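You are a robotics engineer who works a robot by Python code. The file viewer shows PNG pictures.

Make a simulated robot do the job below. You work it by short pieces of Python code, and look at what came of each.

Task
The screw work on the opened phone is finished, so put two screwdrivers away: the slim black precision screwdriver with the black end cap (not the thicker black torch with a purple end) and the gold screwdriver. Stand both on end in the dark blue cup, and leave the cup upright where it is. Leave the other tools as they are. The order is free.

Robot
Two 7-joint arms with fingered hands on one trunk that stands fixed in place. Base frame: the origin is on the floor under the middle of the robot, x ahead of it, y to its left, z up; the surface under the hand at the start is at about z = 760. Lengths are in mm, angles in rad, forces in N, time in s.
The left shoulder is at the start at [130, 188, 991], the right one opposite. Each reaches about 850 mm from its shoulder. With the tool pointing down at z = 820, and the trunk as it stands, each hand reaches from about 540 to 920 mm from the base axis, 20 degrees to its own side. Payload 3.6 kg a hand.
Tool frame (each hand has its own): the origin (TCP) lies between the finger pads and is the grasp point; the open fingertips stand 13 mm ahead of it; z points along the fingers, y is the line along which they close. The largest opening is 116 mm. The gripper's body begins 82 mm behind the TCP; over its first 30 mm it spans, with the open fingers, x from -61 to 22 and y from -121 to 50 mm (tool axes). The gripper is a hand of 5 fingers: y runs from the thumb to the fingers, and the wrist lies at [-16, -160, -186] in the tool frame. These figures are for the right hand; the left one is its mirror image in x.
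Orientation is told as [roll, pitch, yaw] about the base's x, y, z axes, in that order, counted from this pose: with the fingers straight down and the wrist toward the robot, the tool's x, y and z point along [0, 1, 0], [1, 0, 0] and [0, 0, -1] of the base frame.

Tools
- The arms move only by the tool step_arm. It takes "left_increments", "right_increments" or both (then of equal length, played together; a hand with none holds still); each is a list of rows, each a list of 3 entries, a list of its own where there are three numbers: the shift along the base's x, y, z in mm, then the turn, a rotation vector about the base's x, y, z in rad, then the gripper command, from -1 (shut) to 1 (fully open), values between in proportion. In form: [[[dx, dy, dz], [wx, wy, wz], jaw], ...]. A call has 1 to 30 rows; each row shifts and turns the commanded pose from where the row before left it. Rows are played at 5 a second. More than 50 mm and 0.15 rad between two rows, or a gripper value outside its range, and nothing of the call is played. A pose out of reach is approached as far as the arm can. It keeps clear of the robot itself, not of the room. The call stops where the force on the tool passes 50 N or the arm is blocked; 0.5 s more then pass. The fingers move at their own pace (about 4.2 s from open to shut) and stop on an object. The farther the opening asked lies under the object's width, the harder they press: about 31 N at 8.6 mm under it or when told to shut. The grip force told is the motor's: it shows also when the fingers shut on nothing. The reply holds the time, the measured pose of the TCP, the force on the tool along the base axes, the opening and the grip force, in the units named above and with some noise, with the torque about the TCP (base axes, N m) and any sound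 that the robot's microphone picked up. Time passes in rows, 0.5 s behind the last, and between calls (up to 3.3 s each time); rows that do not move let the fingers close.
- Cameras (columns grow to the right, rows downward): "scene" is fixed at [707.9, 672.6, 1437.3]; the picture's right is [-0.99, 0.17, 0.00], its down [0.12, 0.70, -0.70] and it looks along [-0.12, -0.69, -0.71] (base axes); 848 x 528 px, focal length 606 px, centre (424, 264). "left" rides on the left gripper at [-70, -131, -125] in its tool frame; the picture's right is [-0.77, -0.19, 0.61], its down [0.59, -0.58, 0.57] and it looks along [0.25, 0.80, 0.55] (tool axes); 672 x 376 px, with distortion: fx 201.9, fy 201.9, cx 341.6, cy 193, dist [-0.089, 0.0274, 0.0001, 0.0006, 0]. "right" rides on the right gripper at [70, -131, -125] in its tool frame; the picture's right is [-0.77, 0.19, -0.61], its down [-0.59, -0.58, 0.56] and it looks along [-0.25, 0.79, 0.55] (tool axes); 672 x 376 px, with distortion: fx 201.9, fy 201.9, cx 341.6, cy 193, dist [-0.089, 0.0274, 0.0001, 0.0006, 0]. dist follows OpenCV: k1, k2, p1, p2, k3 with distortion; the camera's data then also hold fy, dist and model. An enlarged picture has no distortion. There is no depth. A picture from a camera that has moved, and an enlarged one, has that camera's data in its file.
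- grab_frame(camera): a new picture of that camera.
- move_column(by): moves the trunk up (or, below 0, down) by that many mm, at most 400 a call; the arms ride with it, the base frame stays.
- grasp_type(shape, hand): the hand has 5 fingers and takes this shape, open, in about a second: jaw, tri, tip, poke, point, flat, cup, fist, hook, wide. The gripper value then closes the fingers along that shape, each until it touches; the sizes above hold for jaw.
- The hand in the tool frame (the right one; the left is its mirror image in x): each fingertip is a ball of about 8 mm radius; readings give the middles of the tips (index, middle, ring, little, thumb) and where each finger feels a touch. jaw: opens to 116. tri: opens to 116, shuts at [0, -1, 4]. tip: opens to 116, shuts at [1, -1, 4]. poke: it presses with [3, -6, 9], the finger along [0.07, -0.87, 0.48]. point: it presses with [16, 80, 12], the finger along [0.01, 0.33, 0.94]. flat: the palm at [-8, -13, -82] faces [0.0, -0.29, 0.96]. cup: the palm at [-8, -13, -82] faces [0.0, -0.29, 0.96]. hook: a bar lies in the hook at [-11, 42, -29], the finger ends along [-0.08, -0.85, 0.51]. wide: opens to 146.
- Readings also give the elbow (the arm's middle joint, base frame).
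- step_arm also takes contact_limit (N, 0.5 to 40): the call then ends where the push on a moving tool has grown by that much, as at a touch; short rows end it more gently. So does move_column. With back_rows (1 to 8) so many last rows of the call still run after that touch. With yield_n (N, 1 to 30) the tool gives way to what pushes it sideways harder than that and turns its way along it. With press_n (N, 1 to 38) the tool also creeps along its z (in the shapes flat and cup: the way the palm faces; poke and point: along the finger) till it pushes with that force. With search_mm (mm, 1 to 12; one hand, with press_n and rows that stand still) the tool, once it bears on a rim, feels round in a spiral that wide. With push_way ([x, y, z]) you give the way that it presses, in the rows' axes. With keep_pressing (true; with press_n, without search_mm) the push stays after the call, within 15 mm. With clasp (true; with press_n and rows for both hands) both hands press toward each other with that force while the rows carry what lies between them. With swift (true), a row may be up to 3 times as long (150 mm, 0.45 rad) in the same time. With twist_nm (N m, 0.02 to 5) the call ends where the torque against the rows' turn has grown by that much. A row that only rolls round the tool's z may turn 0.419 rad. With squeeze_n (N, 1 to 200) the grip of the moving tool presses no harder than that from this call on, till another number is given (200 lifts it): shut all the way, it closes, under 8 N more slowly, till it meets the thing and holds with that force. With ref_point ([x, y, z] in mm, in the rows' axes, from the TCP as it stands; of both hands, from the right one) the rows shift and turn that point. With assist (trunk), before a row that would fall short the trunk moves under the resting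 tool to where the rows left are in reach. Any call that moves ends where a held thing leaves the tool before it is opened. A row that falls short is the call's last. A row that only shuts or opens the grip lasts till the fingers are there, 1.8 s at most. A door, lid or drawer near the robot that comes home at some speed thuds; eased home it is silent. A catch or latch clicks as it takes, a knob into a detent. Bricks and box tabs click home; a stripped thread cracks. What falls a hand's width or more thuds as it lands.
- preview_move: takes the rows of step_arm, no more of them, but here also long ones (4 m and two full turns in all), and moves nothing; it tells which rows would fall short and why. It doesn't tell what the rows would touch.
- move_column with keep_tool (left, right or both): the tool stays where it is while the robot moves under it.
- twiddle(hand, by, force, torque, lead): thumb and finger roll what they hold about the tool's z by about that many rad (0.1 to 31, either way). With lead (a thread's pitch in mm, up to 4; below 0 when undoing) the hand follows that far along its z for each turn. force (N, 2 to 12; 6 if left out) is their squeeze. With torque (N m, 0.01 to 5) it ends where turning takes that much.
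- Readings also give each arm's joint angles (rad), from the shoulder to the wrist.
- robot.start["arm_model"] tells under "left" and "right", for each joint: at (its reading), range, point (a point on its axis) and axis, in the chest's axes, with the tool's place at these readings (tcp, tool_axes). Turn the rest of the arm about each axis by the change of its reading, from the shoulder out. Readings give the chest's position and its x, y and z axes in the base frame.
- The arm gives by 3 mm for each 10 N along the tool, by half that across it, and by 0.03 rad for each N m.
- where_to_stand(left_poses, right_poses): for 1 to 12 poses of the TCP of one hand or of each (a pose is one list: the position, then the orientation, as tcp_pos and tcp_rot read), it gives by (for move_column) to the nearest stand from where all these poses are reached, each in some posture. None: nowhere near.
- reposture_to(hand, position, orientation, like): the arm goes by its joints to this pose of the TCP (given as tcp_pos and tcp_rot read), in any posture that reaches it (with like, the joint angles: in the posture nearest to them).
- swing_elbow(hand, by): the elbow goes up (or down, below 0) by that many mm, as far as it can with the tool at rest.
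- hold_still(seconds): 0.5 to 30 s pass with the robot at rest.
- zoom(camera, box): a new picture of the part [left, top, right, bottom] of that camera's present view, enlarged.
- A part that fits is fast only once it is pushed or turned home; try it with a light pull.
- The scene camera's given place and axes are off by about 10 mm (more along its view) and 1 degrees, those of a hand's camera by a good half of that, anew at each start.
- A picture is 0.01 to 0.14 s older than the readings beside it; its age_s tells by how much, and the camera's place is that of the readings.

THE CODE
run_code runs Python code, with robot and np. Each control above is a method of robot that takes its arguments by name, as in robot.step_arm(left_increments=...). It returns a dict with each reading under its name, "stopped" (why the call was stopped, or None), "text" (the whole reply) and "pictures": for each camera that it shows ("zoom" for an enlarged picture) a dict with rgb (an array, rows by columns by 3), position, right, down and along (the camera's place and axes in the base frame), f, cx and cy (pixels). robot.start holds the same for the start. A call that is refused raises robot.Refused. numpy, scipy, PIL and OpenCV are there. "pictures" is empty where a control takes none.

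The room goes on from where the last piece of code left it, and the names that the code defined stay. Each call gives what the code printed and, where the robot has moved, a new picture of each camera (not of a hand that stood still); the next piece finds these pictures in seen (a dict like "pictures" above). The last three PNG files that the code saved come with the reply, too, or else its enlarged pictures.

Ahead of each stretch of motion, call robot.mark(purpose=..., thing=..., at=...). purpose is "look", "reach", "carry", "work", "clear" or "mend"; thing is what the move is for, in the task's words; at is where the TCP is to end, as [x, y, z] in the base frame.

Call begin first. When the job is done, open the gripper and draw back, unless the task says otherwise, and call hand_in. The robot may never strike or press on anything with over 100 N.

Request:
begin()

```text
The code runs in /workdir/runs/start0.
time_s: 0.0
left_tcp_pos: [521.1, 218.9, 998.8]
left_tcp_rot: [-0.001, -0.001, 0.001]
left_wrist_force: [0.0, 0.1, 1.2]
left_torque: [0.0, -0.01, -0.03]
left_grip_width: 115.9
left_gripper_force: 0.0
left_shape: jaw
left_fingertips: [[-8.9, 66.7, 5.2], [10.2, 66.2, 5.0], [28.0, 65.6, -0.6], [44.0, 65.3, -20.7], [-0.3, -67.2, 3.5]]
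left_joint angles: [1.264, 1.213, 0.016, 2.278, 1.229, -2.004, 0.942]
left_elbow: [323.0, 432.1, 976.7]
right_tcp_pos: [578.8, -170.1, 959.2]
right_tcp_rot: [0.0, 0.0, 0.0]
right_wrist_force: [0.0, -0.2, 0.0]
right_torque: [0.02, 0.0, 0.01]
right_grip_width: 116.0
right_gripper_force: 0.0
right_shape: jaw
right_fingertips: [[8.8, 66.8, 5.0], [-10.2, 66.4, 4.7], [-27.9, 66.0, 0.1], [-43.6, 65.3, -20.7], [0.0, -67.5, 3.6]]
right_joint angles: [1.293, 0.963, -0.168, 2.196, 0.911, -2.007, 0.888]
right_elbow: [370.6, -378.8, 935.0]
trunk travel left (down, up): [-182.0, 580.0]
chest position: [89.6, -0.4, 990.3]
chest axes: [[0.9551, -0.0002, -0.2962], [0.0002, 1.0, 0.0], [0.2962, 0.0, 0.9551]]
at 0 s; pictures: scene, right, left
```

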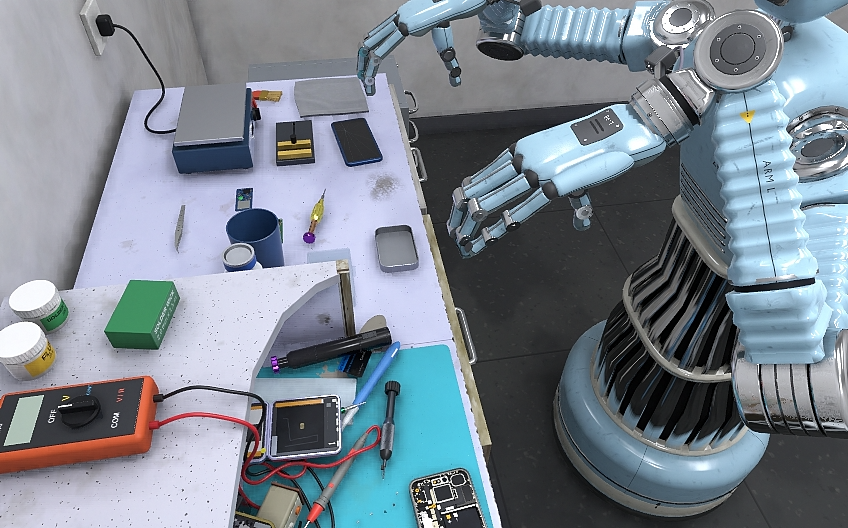

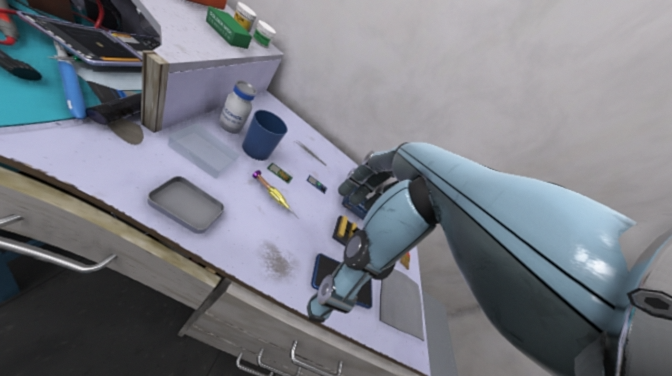

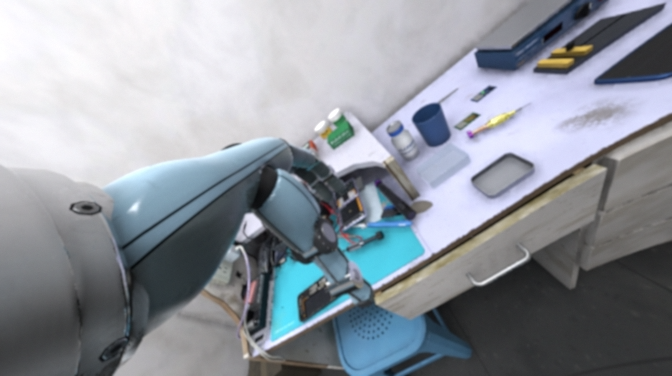

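```python
from PIL import Image
st=robot.start
print(st.keys())
for k,p in st['pictures'].items():
    print(k,{a:b for a,b in p.items() if a!='rgb'})
print(st['arm_model'])
z1=robot.zoom(camera='scene',box=[200,170,360,290])
z2=robot.zoom(camera='scene',box=[300,350,480,500])
z3=robot.zoom(camera='right',box=[200,70,340,240])
for z in (z1,z2,z3):
    print({a:(b if a!='rgb' else b.shape) for a,b in z['pictures']['zoom'].items()})
```

```text
dict_keys(['stopped', 'text', 'time_s', 'left_tcp_pos', 'left_tcp_rot', 'left_wrist_force', 'left_torque', 'left_grip_width', 'left_gripper_force', 'left_shape', 'left_fingertips', 'left_joint angles', 'left_elbow', 'right_tcp_pos', 'right_tcp_rot', 'right_wrist_force', 'right_torque', 'right_grip_width', 'right_gripper_force', 'right_shape', 'right_fingertips', 'right_joint angles', 'right_elbow', 'trunk travel left (down, up)', 'chest position', 'chest axes', 'pictures', 'arm_model'])
scene {'position': array([ 707.9,  672.6, 1437.3]), 'right': array([-0.9858,  0.1678,  0.    ]), 'down': array([ 0.1194,  0.7016, -0.7025]), 'along': array([-0.1179, -0.6926, -0.7117]), 'f': 606.0, 'cx': 424.0, 'cy': 264.0, 'age_s': 0.109}
right {'position': array([ 447.7, -100.5, 1082.4]), 'right': array([ 0.1882, -0.7688,  0.6112]), 'down': array([-0.5777, -0.5899, -0.5641]), 'along': array([ 0.7943, -0.2469, -0.5552]), 'f': 201.9, 'cx': 341.6, 'cy': 193.0, 'fy': 201.9, 'dist': array([-0.089 ,  0.0274,  0.0001,  0.0006,  0.    ]), 'model': 'radial', 'age_s': 0.093}
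left {'position': array([ 391.2,  149.7, 1123.9]), 'right': array([-0.1868, -0.7688, -0.6116]), 'down': array([-0.5761,  0.59  , -0.5657]), 'along': array([ 0.7958,  0.2466, -0.5532]), 'f': 201.9, 'cx': 341.6, 'cy': 193.0, 'fy': 201.9, 'dist': array([-0.089 ,  0.0274,  0.0001,  0.0006,  0.    ]), 'model': 'radial', 'age_s': 0.122}
{'left': {'at': [1.26292, 1.2137, 0.01658, 2.27713, 1.22801, -2.00346, 0.94195], 'range': [[-1.15192, 2.96706], [-0.40143, 2.56563], [-2.56563, 2.56563], [0.03491, 2.51327], [-2.86234, 2.86234], [-2.00713, 2.00713], [-3.00197, 3.00197]], 'point': [[19.5, 124.5, 0.0], [38.7, 188.4, 13.4], [93.2, 264.3, 18.8], [228.7, 433.5, 58.1], [232.7, 378.7, 137.6], [201.9, 234.9, 267.0], [251.8, 234.9, 243.9]], 'axis': [[0.0001, -0.9553, -0.2956], [0.3026, -0.2817, 0.9105], [-0.5821, -0.8111, -0.0574], [0.7596, -0.5172, -0.3943], [0.1571, 0.7342, -0.6605], [-0.339, -0.5881, -0.7343], [-0.908, 0.0001, 0.4191]], 'slides': [False, False, False, False, False, False, False], 'tcp': [410.0, 218.7, 136.4], 'tool_axes': [[0.0001, 1.0, 0.0001], [0.9552, -0.0001, 0.2961], [0.2961, 0.0, -0.9552]]}, 'right': {'at': [1.29364, 0.96342, -0.16773, 2.1958, 0.91089, -2.00748, 0.88907], 'range': [[-1.15192, 2.96706], [-0.40143, 2.56563], [-2.56563, 2.56563], [0.03491, 2.51327], [-2.86234, 2.86234], [-2.00713, 2.00713], [-3.00197, 3.00197]], 'point': [[19.5, -124.6, 0.0], [38.9, -188.3, 14.0], [109.8, -249.4, 11.8], [286.1, -380.2, 31.1], [296.9, -323.9, 109.0], [268.6, -186.1, 245.1], [318.5, -186.1, 222.1]], 'axis': [[-0.0001, -0.9554, 0.2955], [-0.2732, -0.2842, -0.919], [0.7579, -0.652, -0.0237], [-0.5385, -0.6457, 0.5414], [-0.1448, 0.7039, 0.6954], [0.3258, -0.6297, 0.7052], [0.9079, 0.0002, -0.4192]], 'slides': [False, False, False, False, False, False, False], 'tcp': [476.6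, -169.9, 114.5], 'tool_axes': [[-0.0004, 1.0, -0.0005], [0.9552, 0.0005, 0.296], [0.296, -0.0003, -0.9552]]}}
{'position': array([ 707.9,  672.6, 1437.3]), 'right': array([-0.9858,  0.1678,  0.    ]), 'down': array([ 0.1194,  0.7016, -0.7025]), 'along': array([-0.1179, -0.6926, -0.7117]), 'f': 2666.5, 'cx': 1057.6, 'cy': 413.6, 'age_s': 0.109, 'rgb': (528, 848, 3)}
{'position': array([ 707.9,  672.6, 1437.3]), 'right': array([-0.9858,  0.1678,  0.    ]), 'down': array([ 0.1194,  0.7016, -0.7025]), 'along': array([-0.1179, -0.6926, -0.7117]), 'f': 2133.2, 'cx': 543.7, 'cy': -302.7, 'age_s': 0.109, 'rgb': (528, 848, 3)}
{'position': array([ 447.7, -100.5, 1082.4]), 'right': array([ 0.1882, -0.7688,  0.6112]), 'down': array([-0.5777, -0.5899, -0.5641]), 'along': array([ 0.7943, -0.2469, -0.5552]), 'f': 422.8, 'cx': 495.8, 'cy': 274.5, 'age_s': 0.093, 'rgb': (378, 672, 3)}
at 0 s; pictures: 002_zoom.png, 003_zoom.png, 004_zoom.png
```

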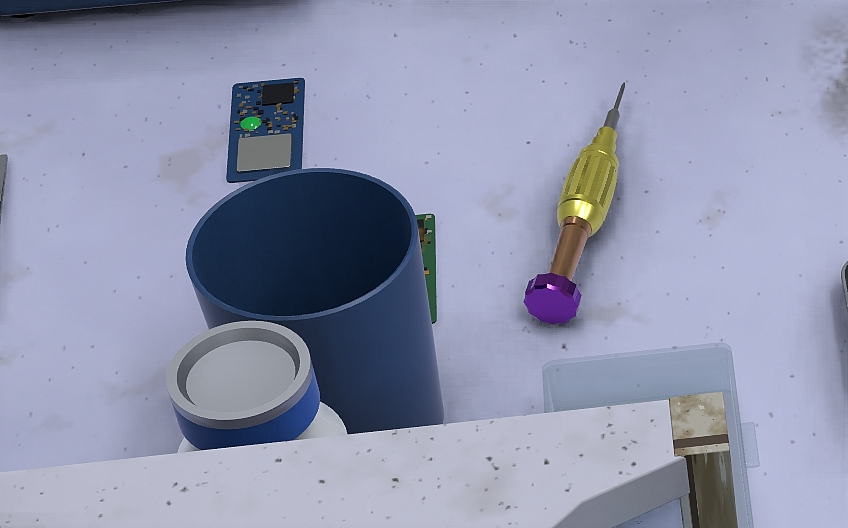

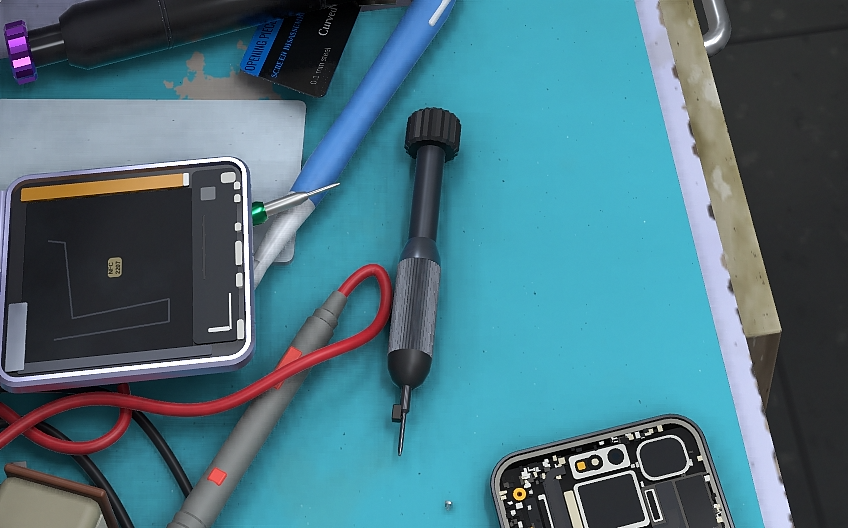

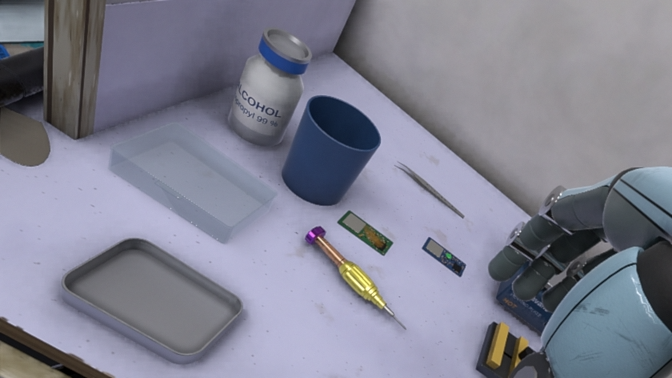

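```python
Z={}
Z['s_cup']=z1['pictures']['zoom'];Z['s_blk']=z2['pictures']['zoom']
def zoom(name,cam,box):
    z=robot.zoom(camera=cam,box=box)['pictures']['zoom'];Z[name]=z
    Image.fromarray(z['rgb']).save(name+'.png')
    print(name,{a:(b if a!='rgb' else b.shape) for a,b in z.items()})
    return z
zoom('r_cup','right',[220,100,320,225])
zoom('l_cup','left',[400,85,540,160])
zoom('l_blk','left',[320,205,420,275])
```

```text
r_cup {'position': array([ 447.7, -100.5, 1082.4]), 'right': array([ 0.1882, -0.7688,  0.6112]), 'down': array([-0.5777, -0.5899, -0.5641]), 'along': array([ 0.7943, -0.2469, -0.5552]), 'f': 583.8, 'cx': 551.8, 'cy': 281.9, 'age_s': 0.093, 'rgb': (378, 672, 3)}
l_cup {'position': array([ 391.2,  149.7, 1123.9]), 'right': array([-0.1868, -0.7688, -0.6116]), 'down': array([-0.5761,  0.59  , -0.5657]), 'along': array([ 0.7958,  0.2466, -0.5532]), 'f': 878.9, 'cx': -256.6, 'cy': 514.0, 'age_s': 0.122, 'rgb': (378, 672, 3)}
l_blk {'position': array([ 391.2,  149.7, 1123.9]), 'right': array([-0.1868, -0.7688, -0.6116]), 'down': array([-0.5761,  0.59  , -0.5657]), 'along': array([ 0.7958,  0.2466, -0.5532]), 'f': 1055.6, 'cx': 182.8, 'cy': -62.8, 'age_s': 0.122, 'rgb': (378, 672, 3)}
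at 0 s; pictures: r_cup.png, l_cup.png, l_blk.png
```

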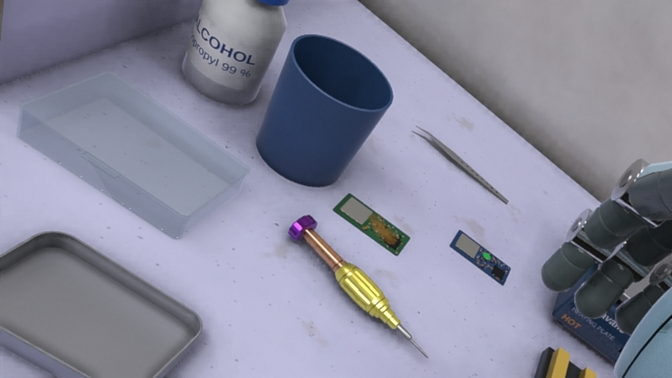

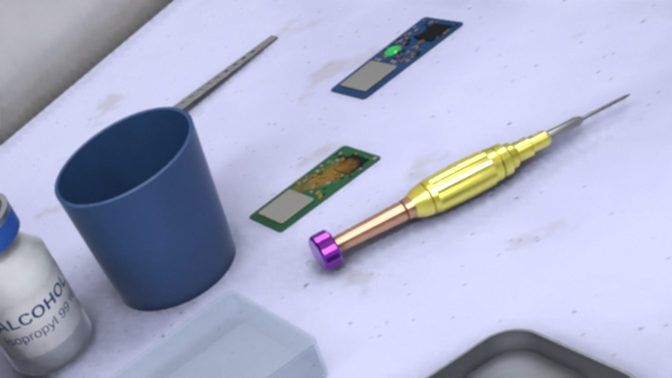

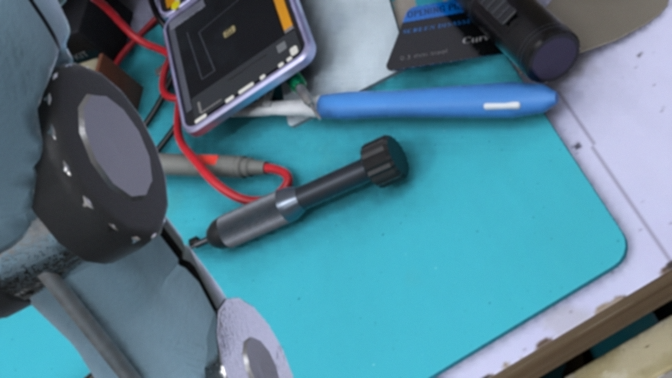

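```python
def ray(p,u,v):
    d=p['along']+p['right']*(u-p['cx'])/p['f']+p['down']*(v-p['cy'])/p['f']
    return np.array(p['position'],float),d/np.linalg.norm(d)
def tri(*obs):
    A=np.zeros((3,3));b=np.zeros(3);R=[]
    for n,u,v in obs:
        o,d=ray(Z[n],u,v);M=np.eye(3)-np.outer(d,d);A+=M;b+=M@o;R.append((o,d,M))
    x=np.linalg.solve(A,b)
    return x.round(1),[round(float(np.linalg.norm(M@(x-o))),1) for o,d,M in R]
def onz(n,u,v,z):
    o,d=ray(Z[n],u,v);return (o+d*(z-o[2])/d[2]).round(1)
def proj(n,x):
    p=Z[n] if isinstance(n,str) else n
    d=np.array(x)-p['position'];w=d@p['along']
    return np.array([p['cx']+p['f']*(d@p['right'])/w,p['cy']+p['f']*(d@p['down'])/w])
F={'goldtip':[('s_cup',623.5,83),('r_cup',427,357),('l_cup',629,95)],
'goldcap':[('s_cup',553,297),('r_cup',302,227),('l_cup',326,249)],
'goldneck':[('s_cup',576,223),('r_cup',341,267),('l_cup',411,207)],
'greenled':[('s_cup',250,123),('r_cup',487,256),('l_cup',393,50)],
'cuptop':[('s_cup',302,243),('r_cup',342.5,72),('l_cup',124,156)],
'blkcap':[('s_blk',433,133),('l_blk',385,161)],
'blkneck':[('s_blk',419,258),('l_blk',283,207)],
'blknose':[('s_blk',407,385),('l_blk',209,238)],
'nfc':[('s_blk',114,267),('l_blk',229,31)],
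}
for k,o in F.items():
    print(k,tri(*o),[ (a[0],b[0],tri(a,b)[0]) for i,a in enumerate(o) for b in o[i+1:]])
    print('   z765',[onz(*a,765) for a in o])
```

```text
goldtip (array([ 732.8, -167.8,  775.8]), [9.6, 8.0, 3.6]) [('s_cup', 'r_cup', array([ 731.8, -169.6,  776.7])), ('s_cup', 'l_cup', array([ 735.5, -168.3,  778.9])), ('r_cup', 'l_cup', array([ 731.8, -165.7,  771.2]))]
   z765 [array([ 737.8, -195.9,  765. ]), array([ 732.2, -166.8,  765. ]), array([ 743.1, -173.1,  765. ])]
goldcap (array([763.9, -47.2, 777.7]), [9.1, 7.3, 2.8]) [('s_cup', 'r_cup', array([763.4, -48.7, 778.6])), ('s_cup', 'l_cup', array([766.8, -48.6, 779.7])), ('r_cup', 'l_cup', array([761.3, -44.5, 774.9]))]
   z765 [array([770.5, -72.8, 765. ]), array([766.9, -43.3, 765. ]), array([776.3, -51.1, 765. ])]
goldneck (array([753.8, -84.2, 778. ]), [10.2, 7.4, 3.9]) [('s_cup', 'r_cup', array([753.2, -86.1, 779.4])), ('s_cup', 'l_cup', array([756.6, -85.3, 780.4])), ('r_cup', 'l_cup', array([752.8, -81.6, 773.1]))]
   z765 [array([ 760.4, -113.1,  765. ]), array([756.6, -81.4, 765. ]), array([765.4, -88.1, 765. ])]
greenled (array([ 879. , -175.1,  768. ]), [10.6, 7.0, 4.4]) [('s_cup', 'r_cup', array([ 878.4, -176.9,  769.6])), ('s_cup', 'l_cup', array([ 880.7, -175.7,  771.2])), ('r_cup', 'l_cup', array([ 880.9, -173.6,  761.2]))]
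   z765 [array([ 885.4, -195.3,  765. ]), array([ 871.8, -172.4,  765. ]), array([ 879.8, -171.9,  765. ])]
cuptop (array([836.9,  -4.7, 851.1]), [9.6, 6.8, 2.9]) [('s_cup', 'r_cup', array([837. ,  -5.2, 852.7])), ('s_cup', 'l_cup', array([840.3,  -7.9, 851.6])), ('r_cup', 'l_cup', array([831.2,  -1.9, 849.8]))]
   z765 [array([ 863., -119.,  765.]), array([966.7,  33.2, 765. ]), array([971.2, -49.8, 765. ])]
blkcap (array([673. , 245.9, 778.9]), [3.4, 3.4]) [('s_blk', 'l_blk', array([673. , 245.9, 778.9]))]
   z765 [array([674.6, 233.9, 765. ]), array([680.9, 251.6, 765. ])]
blkneck (array([683.6, 295.7, 778.9]), [4.4, 4.4]) [('s_blk', 'l_blk', array([683.6, 295.7, 778.9]))]
   z765 [array([686.2, 284.1, 765. ]), array([690.7, 303.7, 765. ])]
blknose (array([694.3, 337.8, 774.6]), [2.9, 2.9]) [('s_blk', 'l_blk', array([694.3, 337.8, 774.6]))]
   z765 [array([696.3, 330.7, 765. ]), array([699.6, 344.3, 765. ])]
nfc (array([786.1, 288.4, 790.1]), [4.2, 4.2]) [('s_blk', 'l_blk', array([786.1, 288.4, 790.1]))]
   z765 [array([792. , 269.6, 765. ]), array([810.6, 300.8, 765. ])]
at 0 s; pictures: none, as the robot has not moved
```

```python
zoom('s_rh','scene',[340,0,500,100])
zoom('s_lh','scene',[430,150,620,270])
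zoom('s_all','scene',[120,60,520,310])
def Rz(a):c,s=np.cos(a),np.sin(a);return np.array([[c,-s,0],[s,c,0],[0,0,1]])
def Ry(a):c,s=np.cos(a),np.sin(a);return np.array([[c,0,s],[0,1,0],[-s,0,c]])
def Rx(a):c,s=np.cos(a),np.sin(a);return np.array([[1,0,0],[0,c,-s],[0,s,c]])
R0=np.array([[0,1,0],[1,0,0],[0,0,-1.]]).T
def Rtool(rpy): return Rz(rpy[2])@Ry(rpy[1])@Rx(rpy[0])@R0
for h,n in (('right','s_rh'),('left','s_lh')):
    R=Rtool(st[h+'_tcp_rot']);P=np.array(st[h+'_tcp_pos'])
    for t in st[h+'_fingertips']:
        w=P+R@np.array(t);print(h,w.round(1),proj(n,w).round(1))
```

```text
s_rh {'position': array([ 707.9,  672.6, 1437.3]), 'right': array([-0.9858,  0.1678,  0.    ]), 'down': array([ 0.1194,  0.7016, -0.7025]), 'along': array([-0.1179, -0.6926, -0.7117]), 'f': 3199.9, 'cx': 445.1, 'cy': 1393.9, 'age_s': 0.109, 'rgb': (528, 848, 3)}
s_lh {'position': array([ 707.9,  672.6, 1437.3]), 'right': array([-0.9858,  0.1678,  0.    ]), 'down': array([ 0.1194,  0.7016, -0.7025]), 'along': array([-0.1179, -0.6926, -0.7117]), 'f': 2666.5, 'cx': -20.4, 'cy': 501.6, 'age_s': 0.109, 'rgb': (528, 848, 3)}
s_all {'position': array([ 707.9,  672.6, 1437.3]), 'right': array([-0.9858,  0.1678,  0.    ]), 'down': array([ 0.1194,  0.7016, -0.7025]), 'along': array([-0.1179, -0.6926, -0.7117]), 'f': 1279.9, 'cx': 643.6, 'cy': 430.8, 'age_s': 0.109, 'rgb': (528, 848, 3)}
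right [ 645.6 -161.3  954.2] [174.6 521.8]
right [ 645.2 -180.3  954.5] [168.8 487.6]
right [ 644.8 -198.   959.1] [162.8 443.4]
right [ 644.1 -213.7  979.9] [155.1 352.7]
right [ 511.3 -170.1  955.6] [621.7 462.8]
left [587.8 210.1 993.7] [146.8 390. ]
left [587.3 229.2 993.9] [165.8 443. ]
left [586.7 247.  999.4] [186.2 478. ]
left [ 586.3  263.  1019.5] [208.5 463.9]
left [453.9 218.5 995.2] [684.4 346.4]
at 0 s; pictures: s_rh.png, s_lh.png, s_all.png
```

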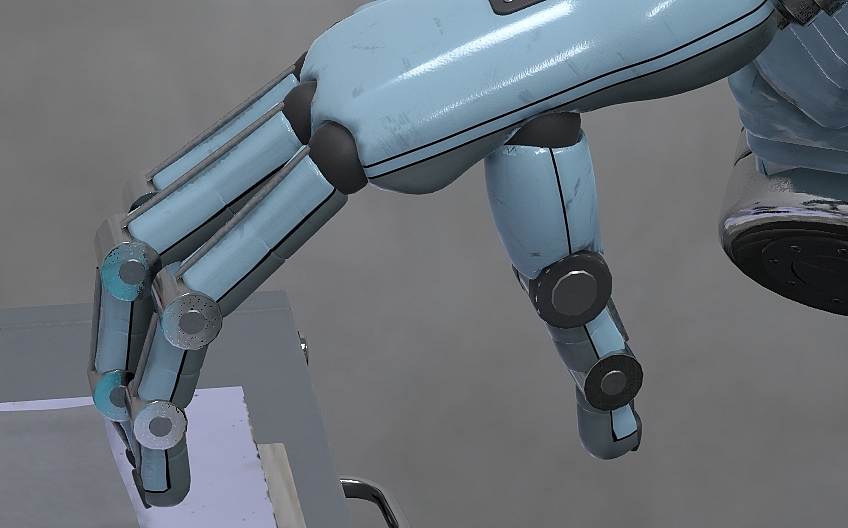

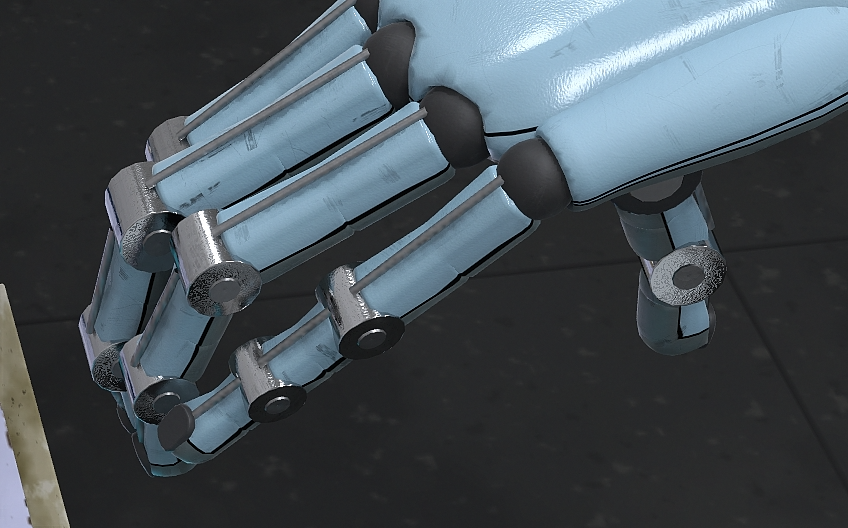

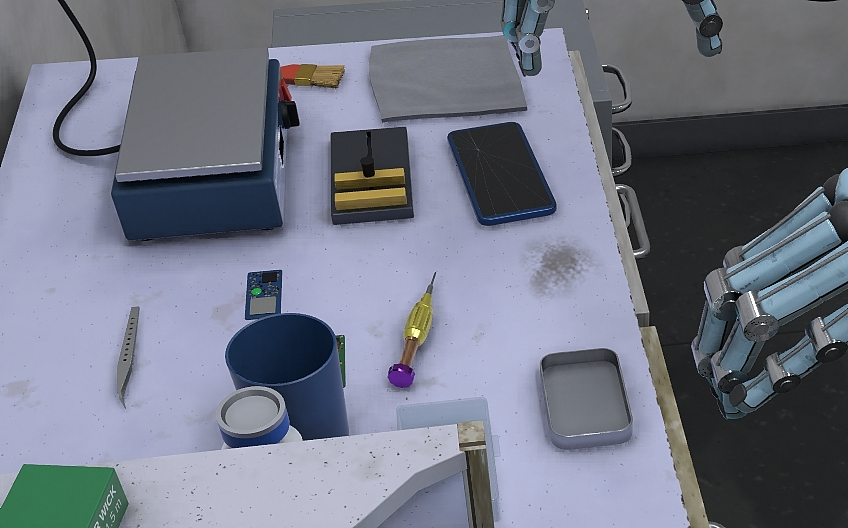

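```python
zoom('r_tray','right',[140,160,340,300])
zoom('l_tray','left',[440,100,660,220])
zoom('r_left','right',[0,0,200,150])
```

```text
r_tray {'position': array([ 447.7, -100.5, 1082.4]), 'right': array([ 0.1882, -0.7688,  0.6112]), 'down': array([-0.5777, -0.5899, -0.5641]), 'along': array([ 0.7943, -0.2469, -0.5552]), 'f': 505.3, 'cx': 610.3, 'cy': 88.6, 'age_s': 0.093, 'rgb': (378, 672, 3)}
l_tray {'position': array([ 391.2,  149.7, 1123.9]), 'right': array([-0.1868, -0.7688, -0.6116]), 'down': array([-0.5761,  0.59  , -0.5657]), 'along': array([ 0.7958,  0.2466, -0.5532]), 'f': 589.1, 'cx': -293.3, 'cy': 292.6, 'age_s': 0.122, 'rgb': (378, 672, 3)}
r_left {'position': array([ 447.7, -100.5, 1082.4]), 'right': array([ 0.1882, -0.7688,  0.6112]), 'down': array([-0.5777, -0.5899, -0.5641]), 'along': array([ 0.7943, -0.2469, -0.5552]), 'f': 463.7, 'cx': 906.8, 'cy': 478.5, 'age_s': 0.093, 'rgb': (378, 672, 3)}
at 0 s; pictures: r_tray.png, l_tray.png, r_left.png
```

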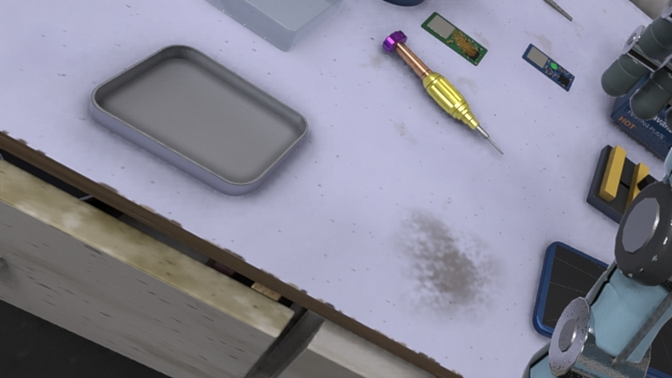

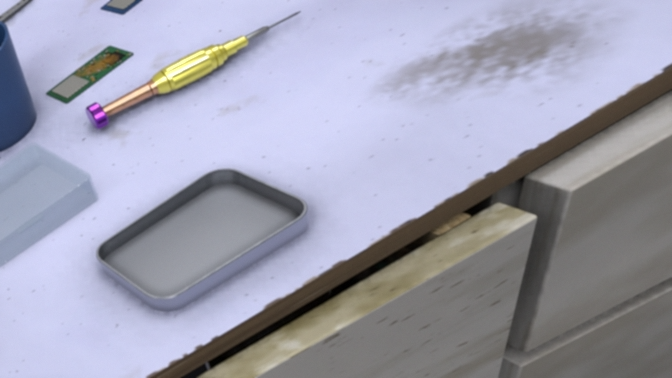

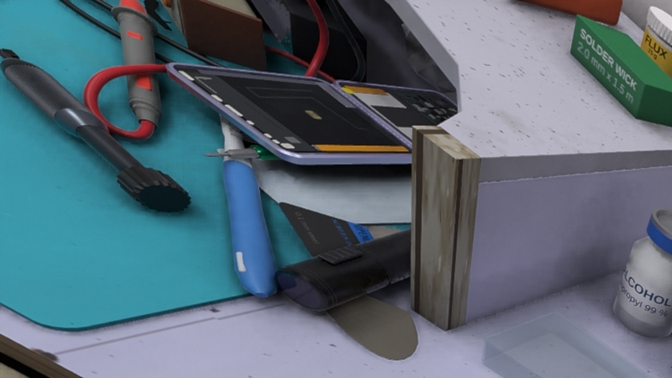

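```python
zoom('s_mid','scene',[240,210,480,400])
zoom('s_blk2','scene',[345,375,435,485])
zoom('l_mid','left',[300,90,470,300])
```

```text
s_mid {'position': array([ 707.9,  672.6, 1437.3]), 'right': array([-0.9858,  0.1678,  0.    ]), 'down': array([ 0.1194,  0.7016, -0.7025]), 'along': array([-0.1179, -0.6926, -0.7117]), 'f': 1684.1, 'cx': 601.9, 'cy': 150.1, 'age_s': 0.109, 'rgb': (528, 848, 3)}
s_blk2 {'position': array([ 707.9,  672.6, 1437.3]), 'right': array([-0.9858,  0.1678,  0.    ]), 'down': array([ 0.1194,  0.7016, -0.7025]), 'along': array([-0.1179, -0.6926, -0.7117]), 'f': 2909.0, 'cx': 587.2, 'cy': -532.8, 'age_s': 0.109, 'rgb': (528, 848, 3)}
l_mid {'position': array([ 391.2,  149.7, 1123.9]), 'right': array([-0.1868, -0.7688, -0.6116]), 'down': array([-0.5761,  0.59  , -0.5657]), 'along': array([ 0.7958,  0.2466, -0.5532]), 'f': 344.7, 'cx': 257.1, 'cy': 185.1, 'age_s': 0.122, 'rgb': (378, 672, 3)}
at 0 s; pictures: s_mid.png, s_blk2.png, l_mid.png
```

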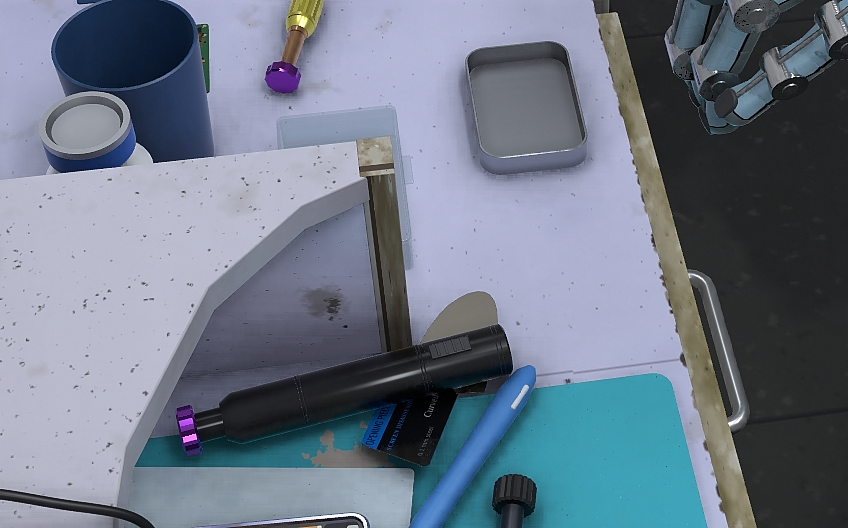

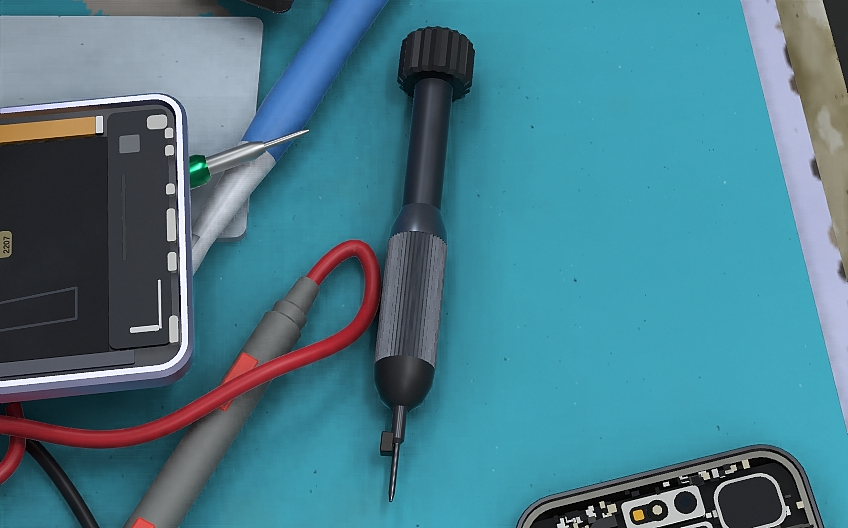

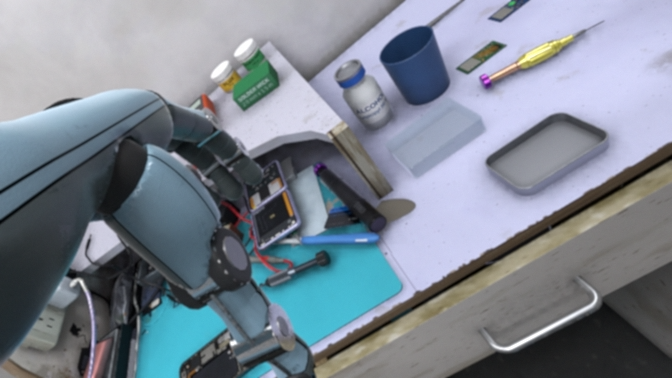

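```python
from scipy.optimize import least_squares
from scipy.spatial.transform import Rotation as Rot
F={'goldtip':[('s_cup',623.5,83),('r_cup',427,357),('l_cup',629,95)],
'goldcap':[('s_cup',553,297),('r_cup',302,227),('l_cup',326,249)],
'goldneck':[('s_cup',576,226),('r_cup',341,267),('l_cup',411,207)],
'greenled':[('s_cup',250,123),('r_cup',487,256),('l_cup',393,50)],
'pcbA':[('s_cup',304,78),('r_cup',503,285),('l_cup',463,22)],
'pcbB':[('s_cup',233,84),('r_cup',511,268),('l_cup',425,17)],
'pcbC':[('s_cup',226,182),('r_cup',460,229),('l_cup',331,91)],
'gpA':[('s_cup',436,213),('r_cup',397,255),('l_cup',381,157)],
'gpB':[('s_cup',437,322),('r_cup',333,209),('l_cup',280,232)],
'twz':[('s_all',135.5,307),('r_cup',507,202),('l_cup',274,37)],
'cuptop':[('s_cup',302,243),('r_cup',342.5,72),('l_cup',124,156)],
'blkcap':[('s_blk',433,133),('l_blk',385,161),('r_left',153,189)],
'blkneck':[('s_blk',419,265),('l_blk',279,209),('r_left',66,116)],
'blknose':[('s_blk',407,385),('l_blk',209,238)],
'nfc':[('s_blk',114,267),('l_blk',229,31),('r_left',313,114)],
'white':[('s_mid',520,397),('l_blk',502,105),('r_left',240,261)],
'grntip':[('s_blk',339,184),('r_left',207,154)],
'shelfA':[('s_mid',391,137),('r_left',463,159)],
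'drawer':[('s_mid',617,13),('l_tray',536,215)],
}
def camof(n): return {'s':0,'r':1,'l':2}[n[0]]
KN=[('s_rh',165,480,[645.6,-161.3,954.2]),('s_rh',608,432,[511.3,-170.1,955.6]),('s_lh',675,322,[453.9,218.5,995.2]),('s_lh',168,446,[586.7,247,999.4])]
def corr(p,c):
    M=np.array([p['right'],p['down'],p['along']]).T
    U,_,Vt=np.linalg.svd(M);M=U@Vt
    M2=M@Rot.from_rotvec(c[3:6]).as_matrix()
    q=dict(p);q['position']=np.array(p['position'])+M@c[:3];q['right'],q['down'],q['along']=M2.T
    return q
Zraw=dict(Z)
flat=['pcbA','pcbB','pcbC','gpA','gpB']
def ba():
    names=list(F)
    x0=np.concatenate([np.zeros(18),[763]]+[tri(*F[k])[0] for k in names])
    def res(x):
        C=x[:18].reshape(3,6);zt=x[18];X=x[19:].reshape(-1,3);r=[]
        cs={n:corr(Zraw[n],C[camof(n)]) for n in Zraw}
        for k,P in zip(names,X):
            for n,u,v in F[k]: r+=list((proj(cs[n],P)-[u,v])/(2.0 if n[0]=='s' else 1.2)/(2.5 if k in('cuptop','blkneck','goldneck','blkcap','goldcap','shelfA') else 1))
            if k in flat: r.append((P[2]-zt)/0.5)
        for n,u,v,P in KN: r+=list((proj(cs[n],P)-[u,v])/5)
        r+=list(C[0,:3]/[6,6,10])+list(C[0,3:]/0.012)
        for i in(1,2): r+=list(C[i,:3]/3.5)+list(C[i,3:]/0.007)
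        r.append((zt-762)/8)
        return np.array(r)
    s=least_squares(res,x0,x_scale='jac',loss='soft_l1')
    cov=np.linalg.inv(s.jac.T@s.jac);sd=np.sqrt(np.diag(cov))
    C=s.x[:18].reshape(3,6);X=dict(zip(names,s.x[19:].reshape(-1,3)))
    print(C.round(4),s.x[18],sd[18],s.cost,np.abs(s.fun).max())
    for i,k in enumerate(names): print(k,X[k].round(1),sd[19+3*i:22+3*i].round(1))
    for n in Zraw: Z[n]=corr(Zraw[n],C[camof(n)])
    return C,X
np.set_printoptions(suppress=True)
C,X=ba()
```

```text
[[-0.0592  4.2044  3.7696 -0.0054  0.0065 -0.0107]
 [ 1.6254 -2.0649  2.5381 -0.0011  0.0002 -0.0027]
 [-0.1155  6.3383 -5.0305  0.007  -0.002   0.0017]] 763.2085367869373 3.3681363832299307 11.229908560453875 1.8109436213989993
goldtip [ 732.1 -167.7  770.2] [2.2 4.1 3.3]
goldcap [763.5 -46.2 772.4] [2.6 3.5 3.6]
goldneck [753.7 -83.3 771.7] [2.7 3.7 3.7]
greenled [ 877.6 -173.9  763.4] [3.  4.4 3.6]
pcbA [ 857.9 -199.3  763.3] [2.8 4.5 3.4]
pcbB [ 885.2 -199.6  763.2] [3.  4.5 3.4]
pcbC [ 884.8 -140.   763. ] [3.  4.1 3.4]
gpA [ 806.6 -109.   763.4] [2.5 3.7 3.4]
gpB [806.5 -49.7 763.1] [2.5 3.4 3.3]
twz [ 971.  -166.5  764.2] [3.8 4.6 3.9]
cuptop [836.5  -3.6 846.7] [2.8 3.3 3.2]
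blkcap [669.1 251.  774.4] [2.2 2.5 3.4]
blkneck [679.1 303.5 774.8] [2.4 2.7 3.6]
blknose [690.4 343.2 771.7] [2.3 2.5 3.4]
nfc [782.2 293.8 787.1] [2.5 2.5 3.4]
white [660.  197.3 774.3] [1.9 2.4 3.1]
grntip [705.6 268.7 779.1] [2.2 2.5 3.3]
shelfA [708.8 127.5 889.7] [2.7 3.  3. ]
drawer [ 559.5 -110.1  739.3] [2.  4.1 4.1]
at 0 s; pictures: none, as the robot has not moved
```

```python
rim={'s_cup':[(186,257),(192,232),(215,203),(255,179),(320,168),(370,175),(402,198),(418,235),(405,272),(370,303),(320,318),(215,304)],
'r_cup':[(293,50),(312,34),(345,42),(375,64),(392,95),(380,110),(345,104),(310,80)],
'l_cup':[(55,190),(75,152),(120,120),(170,106),(192,125),(175,160),(130,192),(80,207)]}
def rr(x):
    r=[]
    for n,ps in rim.items():
        for u,v in ps:
            o,d=ray(Z[n],u,v);p=o+d*(x[2]-o[2])/d[2];r.append(np.hypot(*(p[:2]-x[:2]))-x[3])
    return r
s=least_squares(rr,[836,-4,847,38]);print('rim',s.x.round(1),np.round(s.fun,1))
print('base',[onz('r_cup',*p,762) for p in [(257,145),(270,170),(300,185),(333,182)]],[onz('l_cup',*p,762) for p in [(130,303),(165,308),(210,288),(235,255)]])
print('bottle top',tri(('s_cup',240,372),('l_mid',349,70),('r_left',678,220)))
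# black profile
for name,a,b in [('cap',(399,58),(474,66)),('neck',(408,150),(446,152)),('grip',(381,300),(442,302)),('shaft',(392,420),(407,420))]:
    p,q=onz('s_blk2',*a,774),onz('s_blk2',*b,774);print(name,(p+q)/2,np.linalg.norm(p-q))
for name,p,z in [('capend',(437,48),774),('capin',(434,80),774),('neckend',(422,212),774),('gripstart',(418,245),774),('gripend',(406,368),773),('nose',(400,407),772),('tip',(391,501),771),('redloop',(380,280),770),('redloop top',(355,240),770),('blue',(292,140),770),('blue2',(365,30),770),('bit',(387,442),766),('phone',(520,520),772),('phone',(760,447),772)]:
    print(name,onz('s_blk2',*p,z))
for name,a,b in [('cap',(524,297),(582,297)),('neck',(556,248),(583,252)),('grip',(566,180),(616,185)),('shaft',(606,118),(619,119))]:
    p,q=onz('s_cup',*a,771),onz('s_cup',*b,771);print(name,(p+q)/2,np.linalg.norm(p-q))
for name,p in [('capend',(320,251)),('capin',(335,246)),('neckend',(411,207)),('g0',(432,197)),('g1',(500,162)),('g2',(548,137)),('g3',(580,120)),('tip',(629,95))]: print(name,onz('l_cup',*p,771))
print('shelf',[onz('s_mid',*p,890) for p in [(391,137),(357,142),(0,182),(393,175),(300,207),(208,290),(122,465)]])
print('box',[onz('r_cup',*p,762) for p in [(18,137),(178,239),(243,190)]],tri(('r_cup',186,215),('s_cup',733,343)))
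print('tray',[onz('s_mid',*p,775) for p in [(466,48),(570,40),(587,150),(480,160)]])
print('hotplate',[onz('s_all',*p,762) for p in [(128,240),(282,232)]],'holder',[onz('s_all',*p,762) for p in [(332,224),(414,218)]],'phone',[onz('s_all',*p,762) for p in [(480,226),(557,213)]])
```

```text
rim [836.9  -3.  847.3  36.9] [-0.1  0.2  0.7  1.2  0.3  0.4 -0.7  0.1  1.2  2.2  0.6 -0.3 -1.7 -0.7
  1.4  0.3 -0.7 -0.2 -0.3 -1.3 -0.7 -1.2 -0.9  0.2 -0.6  0.5 -0.1  0.3]
base [array([816.1,  20.8, 762. ]), array([802.2,   0.7, 762. ]), array([808.2, -21. , 762. ]), array([834. , -35.4, 762. ])] [array([836.8,  27.2, 762. ]), array([813.7,  18.3, 762. ]), array([804.5,  -4.5, 762. ]), array([814.8, -27.4, 762. ])]
bottle top (array([847.9,  76.4, 868.7]), [1.1, 3.4, 3.1])
cap [669.6  250.55 774.  ] 19.972230721679583
neck [675.4  276.55 774.  ] 9.827003612495547
grip [684.5  317.75 774.  ] 15.081445554057426
shaft [691.2 348.1 774. ] 3.6496575181789486
capend [668.9 246.3 774. ]
capin [670.9 255.9 774. ]
neckend [678.9 293.7 774. ]
gripstart [681.  302.8 774. ]
gripend [688.  334.6 773. ]
nose [690.6 343.9 772. ]
tip [695.5 366.4 771. ]
redloop [691.4 308.6 770. ]
redloop top [696.4 296.6 770. ]
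blue [709.3 265.4 770. ]
blue2 [686.9 235.1 770. ]
bit [694.6 349.3 766. ]
phone [666.3 376.3 772. ]
phone [607.1 367.6 772. ]
cap [763.9  -47.95 771.  ] 20.83194662051535
neck [757.1  -72.35 771.  ] 10.288342918079687
grip [ 747.65 -109.2   771.  ] 19.38788281375767
shaft [ 737.75 -145.95  771.  ] 5.069516742254714
capend [766.5 -44.9 771. ]
capin [763.  -50.4 771. ]
neckend [754.  -83.5 771. ]
g0 [751.2 -91.9 771. ]
g1 [ 743.9 -119.2  771. ]
g2 [ 739.1 -137.7  771. ]
g3 [ 736.3 -149.7  771. ]
tip [ 731.4 -167.1  771. ]
shelf [array([707.2, 129.5, 890. ]), array([722.6, 130.3, 890. ]), array([878.6, 131.1, 890. ]), array([708.2, 153.3, 890. ]), array([749.5, 166.2, 890. ]), array([789. , 207.2, 890. ]), array([821.4, 288.8, 890. ])]
box [array([702.3,  96.3, 762. ]), array([704.3,   0.5, 762. ]), array([769.5,   0.8, 762. ])] (array([702.3,   1. , 786.1]), [0.4, 0.4])
tray [array([658.6, -51.7, 775. ]), array([598.1, -49.5, 775. ]), array([602.5,  40.4, 775. ]), array([660.9,  39. , 775. ])]
hotplate [array([ 987.7, -261.2,  762. ]), array([ 859.4, -253.2,  762. ])] holder [array([ 817.2, -258.4,  762. ]), array([ 747. , -256.6,  762. ])] phone [array([ 691.3, -236.5,  762. ]), array([ 623.3, -245.4,  762. ])]
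at 0 s; pictures: none, as the robot has not moved
```

```python
robot.mark(purpose='reach',thing='gold screwdriver',at=[758,-67,777])
r=robot.grasp_type(shape='tri',hand='right');print(r['text'])
def zoom(name,cam,box,save=True):
    z=robot.zoom(camera=cam,box=box)['pictures']['zoom'];Zraw[name]=z;Z[name]=corr(z,C[camof(name)])
    if save: Image.fromarray(z['rgb']).save(name+'.png')
    return z
zoom('s_rh2','scene',[340,0,500,100]);
```

```text
time_s: 0.9
left_tcp_pos: [521.0, 219.0, 998.8]
left_tcp_rot: [-0.001, -0.001, 0.001]
left_wrist_force: [-0.2, -0.1, 0.4]
left_torque: [-0.02, -0.03, 0.0]
left_grip_width: 115.9
left_gripper_force: 0.0
left_shape: jaw
left_fingertips: [[-8.9, 66.7, 5.2], [10.2, 66.2, 5.0], [28.0, 65.6, -0.6], [44.0, 65.3, -20.7], [-0.3, -67.2, 3.5]]
left_joint angles: [1.264, 1.213, 0.016, 2.278, 1.229, -2.004, 0.942]
left_elbow: [323.0, 432.1, 976.7]
right_tcp_pos: [578.8, -169.9, 959.2]
right_tcp_rot: [0.0, 0.0, 0.0]
right_wrist_force: [-0.1, -0.2, -0.5]
right_torque: [0.0, -0.01, 0.01]
right_grip_width: 106.4
right_gripper_force: 0.0
right_shape: tri
right_fingertips: [[9.5, 65.8, 5.6], [-10.2, 66.4, 4.7], [-26.4, -26.4, -47.5], [-36.6, -28.6, -52.5], [0.0, -67.5, 3.6]]
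right_joint angles: [1.293, 0.963, -0.168, 2.196, 0.911, -2.009, 0.89]
right_elbow: [370.6, -378.8, 935.0]
trunk travel left (down, up): [-182.0, 580.0]
chest position: [89.5, -0.3, 990.3]
chest axes: [[0.9551, 0.0, -0.2961], [-0.0001, 1.0, -0.0001], [0.2961, 0.0001, 0.9551]]
at 1 s; pictures: scene, s_rh2.png
```

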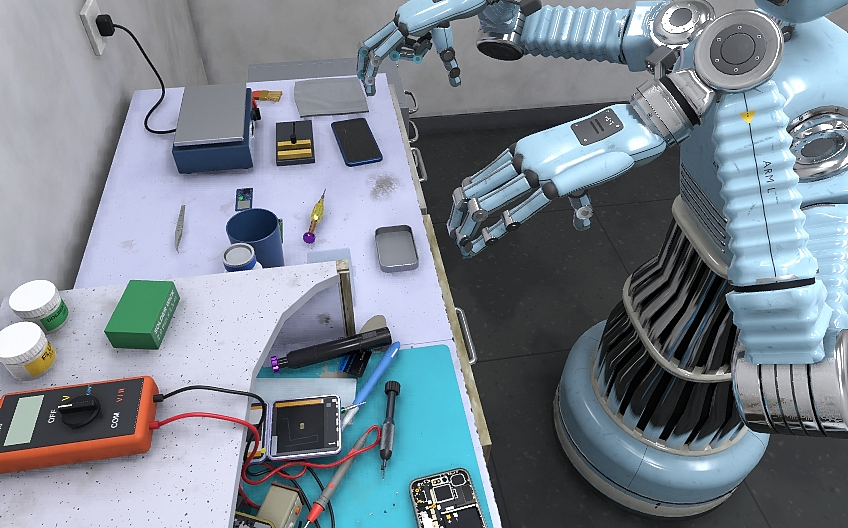

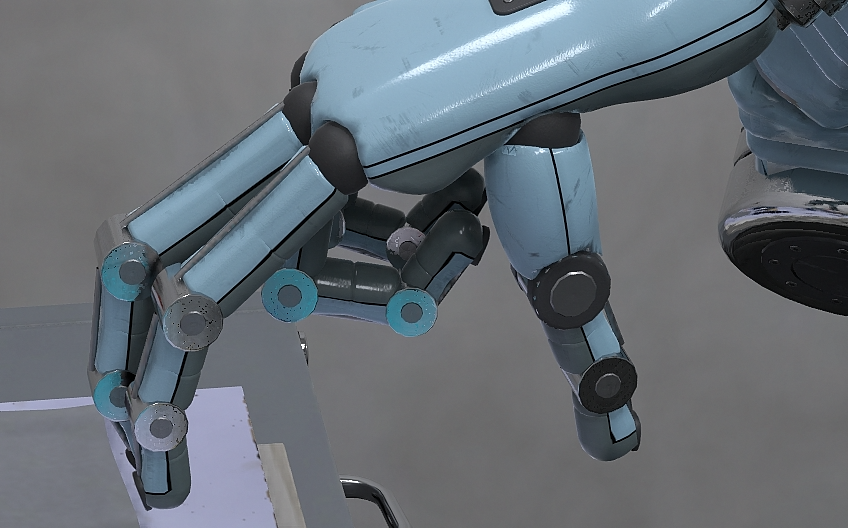

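```python
S=r
def pose(h,s=None):
    s=s or S
    return np.array(s[h+'_tcp_pos'],float),Rtool(s[h+'_tcp_rot'])
def ontoolx(n,u,v,h,xt):
    P,R=pose(h);o,d=ray(Z[n],u,v);o=R.T@(o-P);d=R.T@d
    return (o+d*(xt-o[0])/d[0]).round(1)
for nm,u,v,xt in [('idx tip',165,482,9.5),('idx dip',160,426,18),('idx pip',193,322,19),('idx mcp',338,156,12),('mid pip',128,271,-1),('mid dip',117,396,-2),('ring pip',290,295,-20),('ring dip',412,312,-19),('ring tip',458,235,-26.4),('lit dip',405,245,-35),('lit tip',462,192,-36.6),('lit pip',318,235,-40),('th ip',608,385,9),('th mcp',574,290,13),('th tip',607,433,0)]:
    print(nm,ontoolx('s_rh2',u,v,'right',xt))
from scipy.spatial.transform import Slerp
from scipy.interpolate import PchipInterpolator
def rows_between(P0,Ra,P1,Rb,j0,j1,n,ease=True):
    t=np.linspace(0,1,n+1)
    s=(t*0.4+0.6*(3*t**2-2*t**3)) if ease else t
    w=Rot.from_matrix(Rb@Ra.T).as_rotvec()
    return [[list(map(float,(np.array(P1)-P0)*(s[i+1]-s[i]))),list(map(float,w*(s[i+1]-s[i]))),float(j0+(j1-j0)*t[i+1])] for i in range(n)]
gd=X['goldtip']-X['goldcap'];gd/=np.linalg.norm(gd);gyaw=np.arctan2(-gd[1],-gd[0])-np.pi/2;print(gd,gyaw)
Pg=X['goldcap']+gd*22+[0,0,4];Rg=Rtool([0,0,gyaw]);print(Pg)
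def Rins(h,head,b):
    z=np.array([np.cos(head)*np.cos(b),np.sin(head)*np.cos(b),-np.sin(b)])
    up=np.array([np.cos(head)*np.sin(b),np.sin(head)*np.sin(b),np.cos(b)])
    x=up if h=='right' else -up
    return np.array([x,np.cross(z,x),z]).T
P,R=pose('right')
for head in (20,40,60,76):
    Ri=Rins('right',np.radians(head),np.radians(12))
    rows=rows_between(P,R,Pg+[0,0,50],Rg,0,0,1)+rows_between(Pg+[0,0,50],Rg,Pg,Rg,0,0,1)+rows_between(Pg,Rg,Pg+[0,0,80],Rg,0,0,1)+rows_between(Pg+[0,0,80],Rg,[838,-3,975],Ri,0,0,3)+rows_between(np.array([838,-3,975]),Ri,[838,-3,875],Ri,0,0,1)
    print(head,robot.preview_move(right_increments=rows)['text'])
```

```text
idx tip [ 9.5 66.   4.7]
idx dip [ 18.   67.2 -17.7]
idx pip [ 19.   56.6 -48.6]
idx mcp [ 12.   14.9 -89.5]
mid pip [ -1.   72.2 -54.6]
mid dip [ -2.   77.4 -16.9]
ring pip [-20.   24.9 -34.8]
ring dip [-19.  -10.5 -27.5]
ring tip [-26.4 -25.  -46.3]
lit dip [-35.  -10.9 -40.1]
lit tip [-36.6 -27.8 -54.2]
lit pip [-40.   13.9 -42.5]
th ip [  9.  -63.4 -15.4]
th mcp [ 13.  -51.3 -47.3]
th tip [  0.  -65.9   4.9]
[-0.24990464 -0.96811783 -0.01719099] -0.2526199162121665
[757.98733268 -67.45337444 776.00107889]
20 every row is in reach
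right fingertips at the last pose, as now bent (base frame): [[867.0, -63.0, 883.0], [863.0, -64.0, 863.0], [780.0, 4.0, 858.0], [767.0, 2.0, 850.0], [819.0, 60.0, 873.0]]
40 every row is in reach
right fingertips at the last pose, as now bent (base frame): [[885.0, -49.0, 883.0], [882.0, -52.0, 863.0], [781.0, -16.0, 858.0], [770.0, -22.0, 850.0], [798.0, 50.0, 873.0]]
60 every row is in reach
right fingertips at the last pose, as now bent (base frame): [[898.0, -30.0, 883.0], [896.0, -34.0, 863.0], [789.0, -35.0, 858.0], [780.0, -44.0, 850.0], [782.0, 33.0, 873.0]]
76 every row is in reach
right fingertips at the last pose, as now bent (base frame): [[903.0, -12.0, 883.0], [902.0, -16.0, 863.0], [800.0, -47.0, 858.0], [794.0, -59.0, 850.0], [774.0, 17.0, 873.0]]
at 1 s; pictures: scene
```

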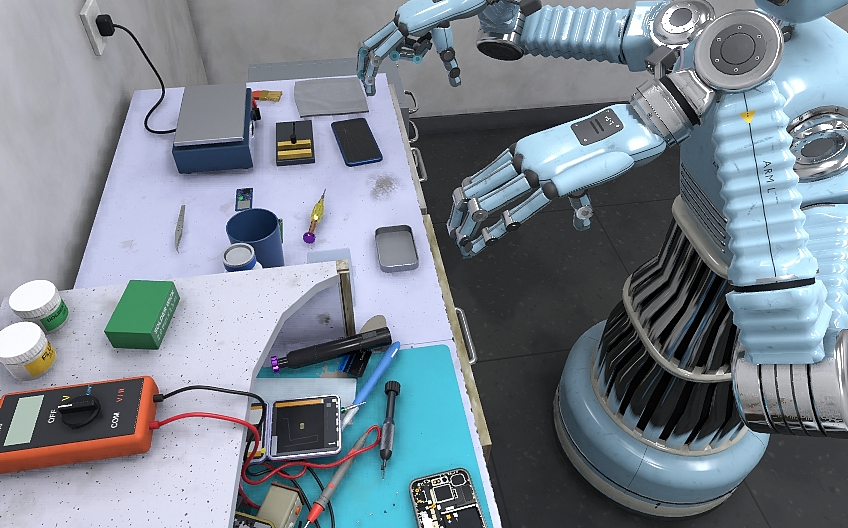

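```python
def short(s,h):
    print('stopped',s['stopped'],'t',s['time_s'])
    for l in s['text'].split('\n'):
        o='left' if h=='right' else 'right'
        if not l.startswith(o+'_'): print(l)
robot.mark(purpose='reach',thing='gold screwdriver',at=[758,-67,776])
P,R=pose('right')
S=robot.step_arm(right_increments=rows_between(P,R,Pg+[0,0,38],Rg,0.9,-0.35,14));short(S,'right')
zoom('r_g1','right',[230,170,430,330])
zoom('s_g1','scene',[230,150,390,270])
zoom('l_g1','left',[420,70,560,160]);
```

```text
stopped None t 4.4
time_s: 4.4
right_tcp_pos: [757.4, -66.7, 811.9]
right_tcp_rot: [-0.002, 0.002, -0.252]
right_wrist_force: [0.7, 0.3, 0.8]
right_torque: [-0.02, -0.02, 0.01]
right_grip_width: 39.2
right_gripper_force: 0.0
right_shape: tri
right_fingertips: [[9.2, 25.7, 5.3], [-9.3, 26.4, 4.8], [-25.3, -25.9, -50.1], [-36.0, -29.5, -60.0], [-0.4, -28.0, 5.1]]
right_joint angles: [1.478, 0.609, -0.794, 1.445, 0.45, -1.56, 1.131]
right_elbow: [428.7, -259.4, 919.8]
right joints allow a turn about the tool's z of: [0.873, -1.396]
trunk travel left (down, up): [-182.0, 580.0]
chest position: [89.9, 0.2, 990.4]
chest axes: [[0.9554, 0.0, -0.2952], [0.0, 1.0, -0.0001], [0.2952, 0.0001, 0.9554]]
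at 4 s; pictures: scene, right, r_g1.png, s_g1.png, l_g1.png
```

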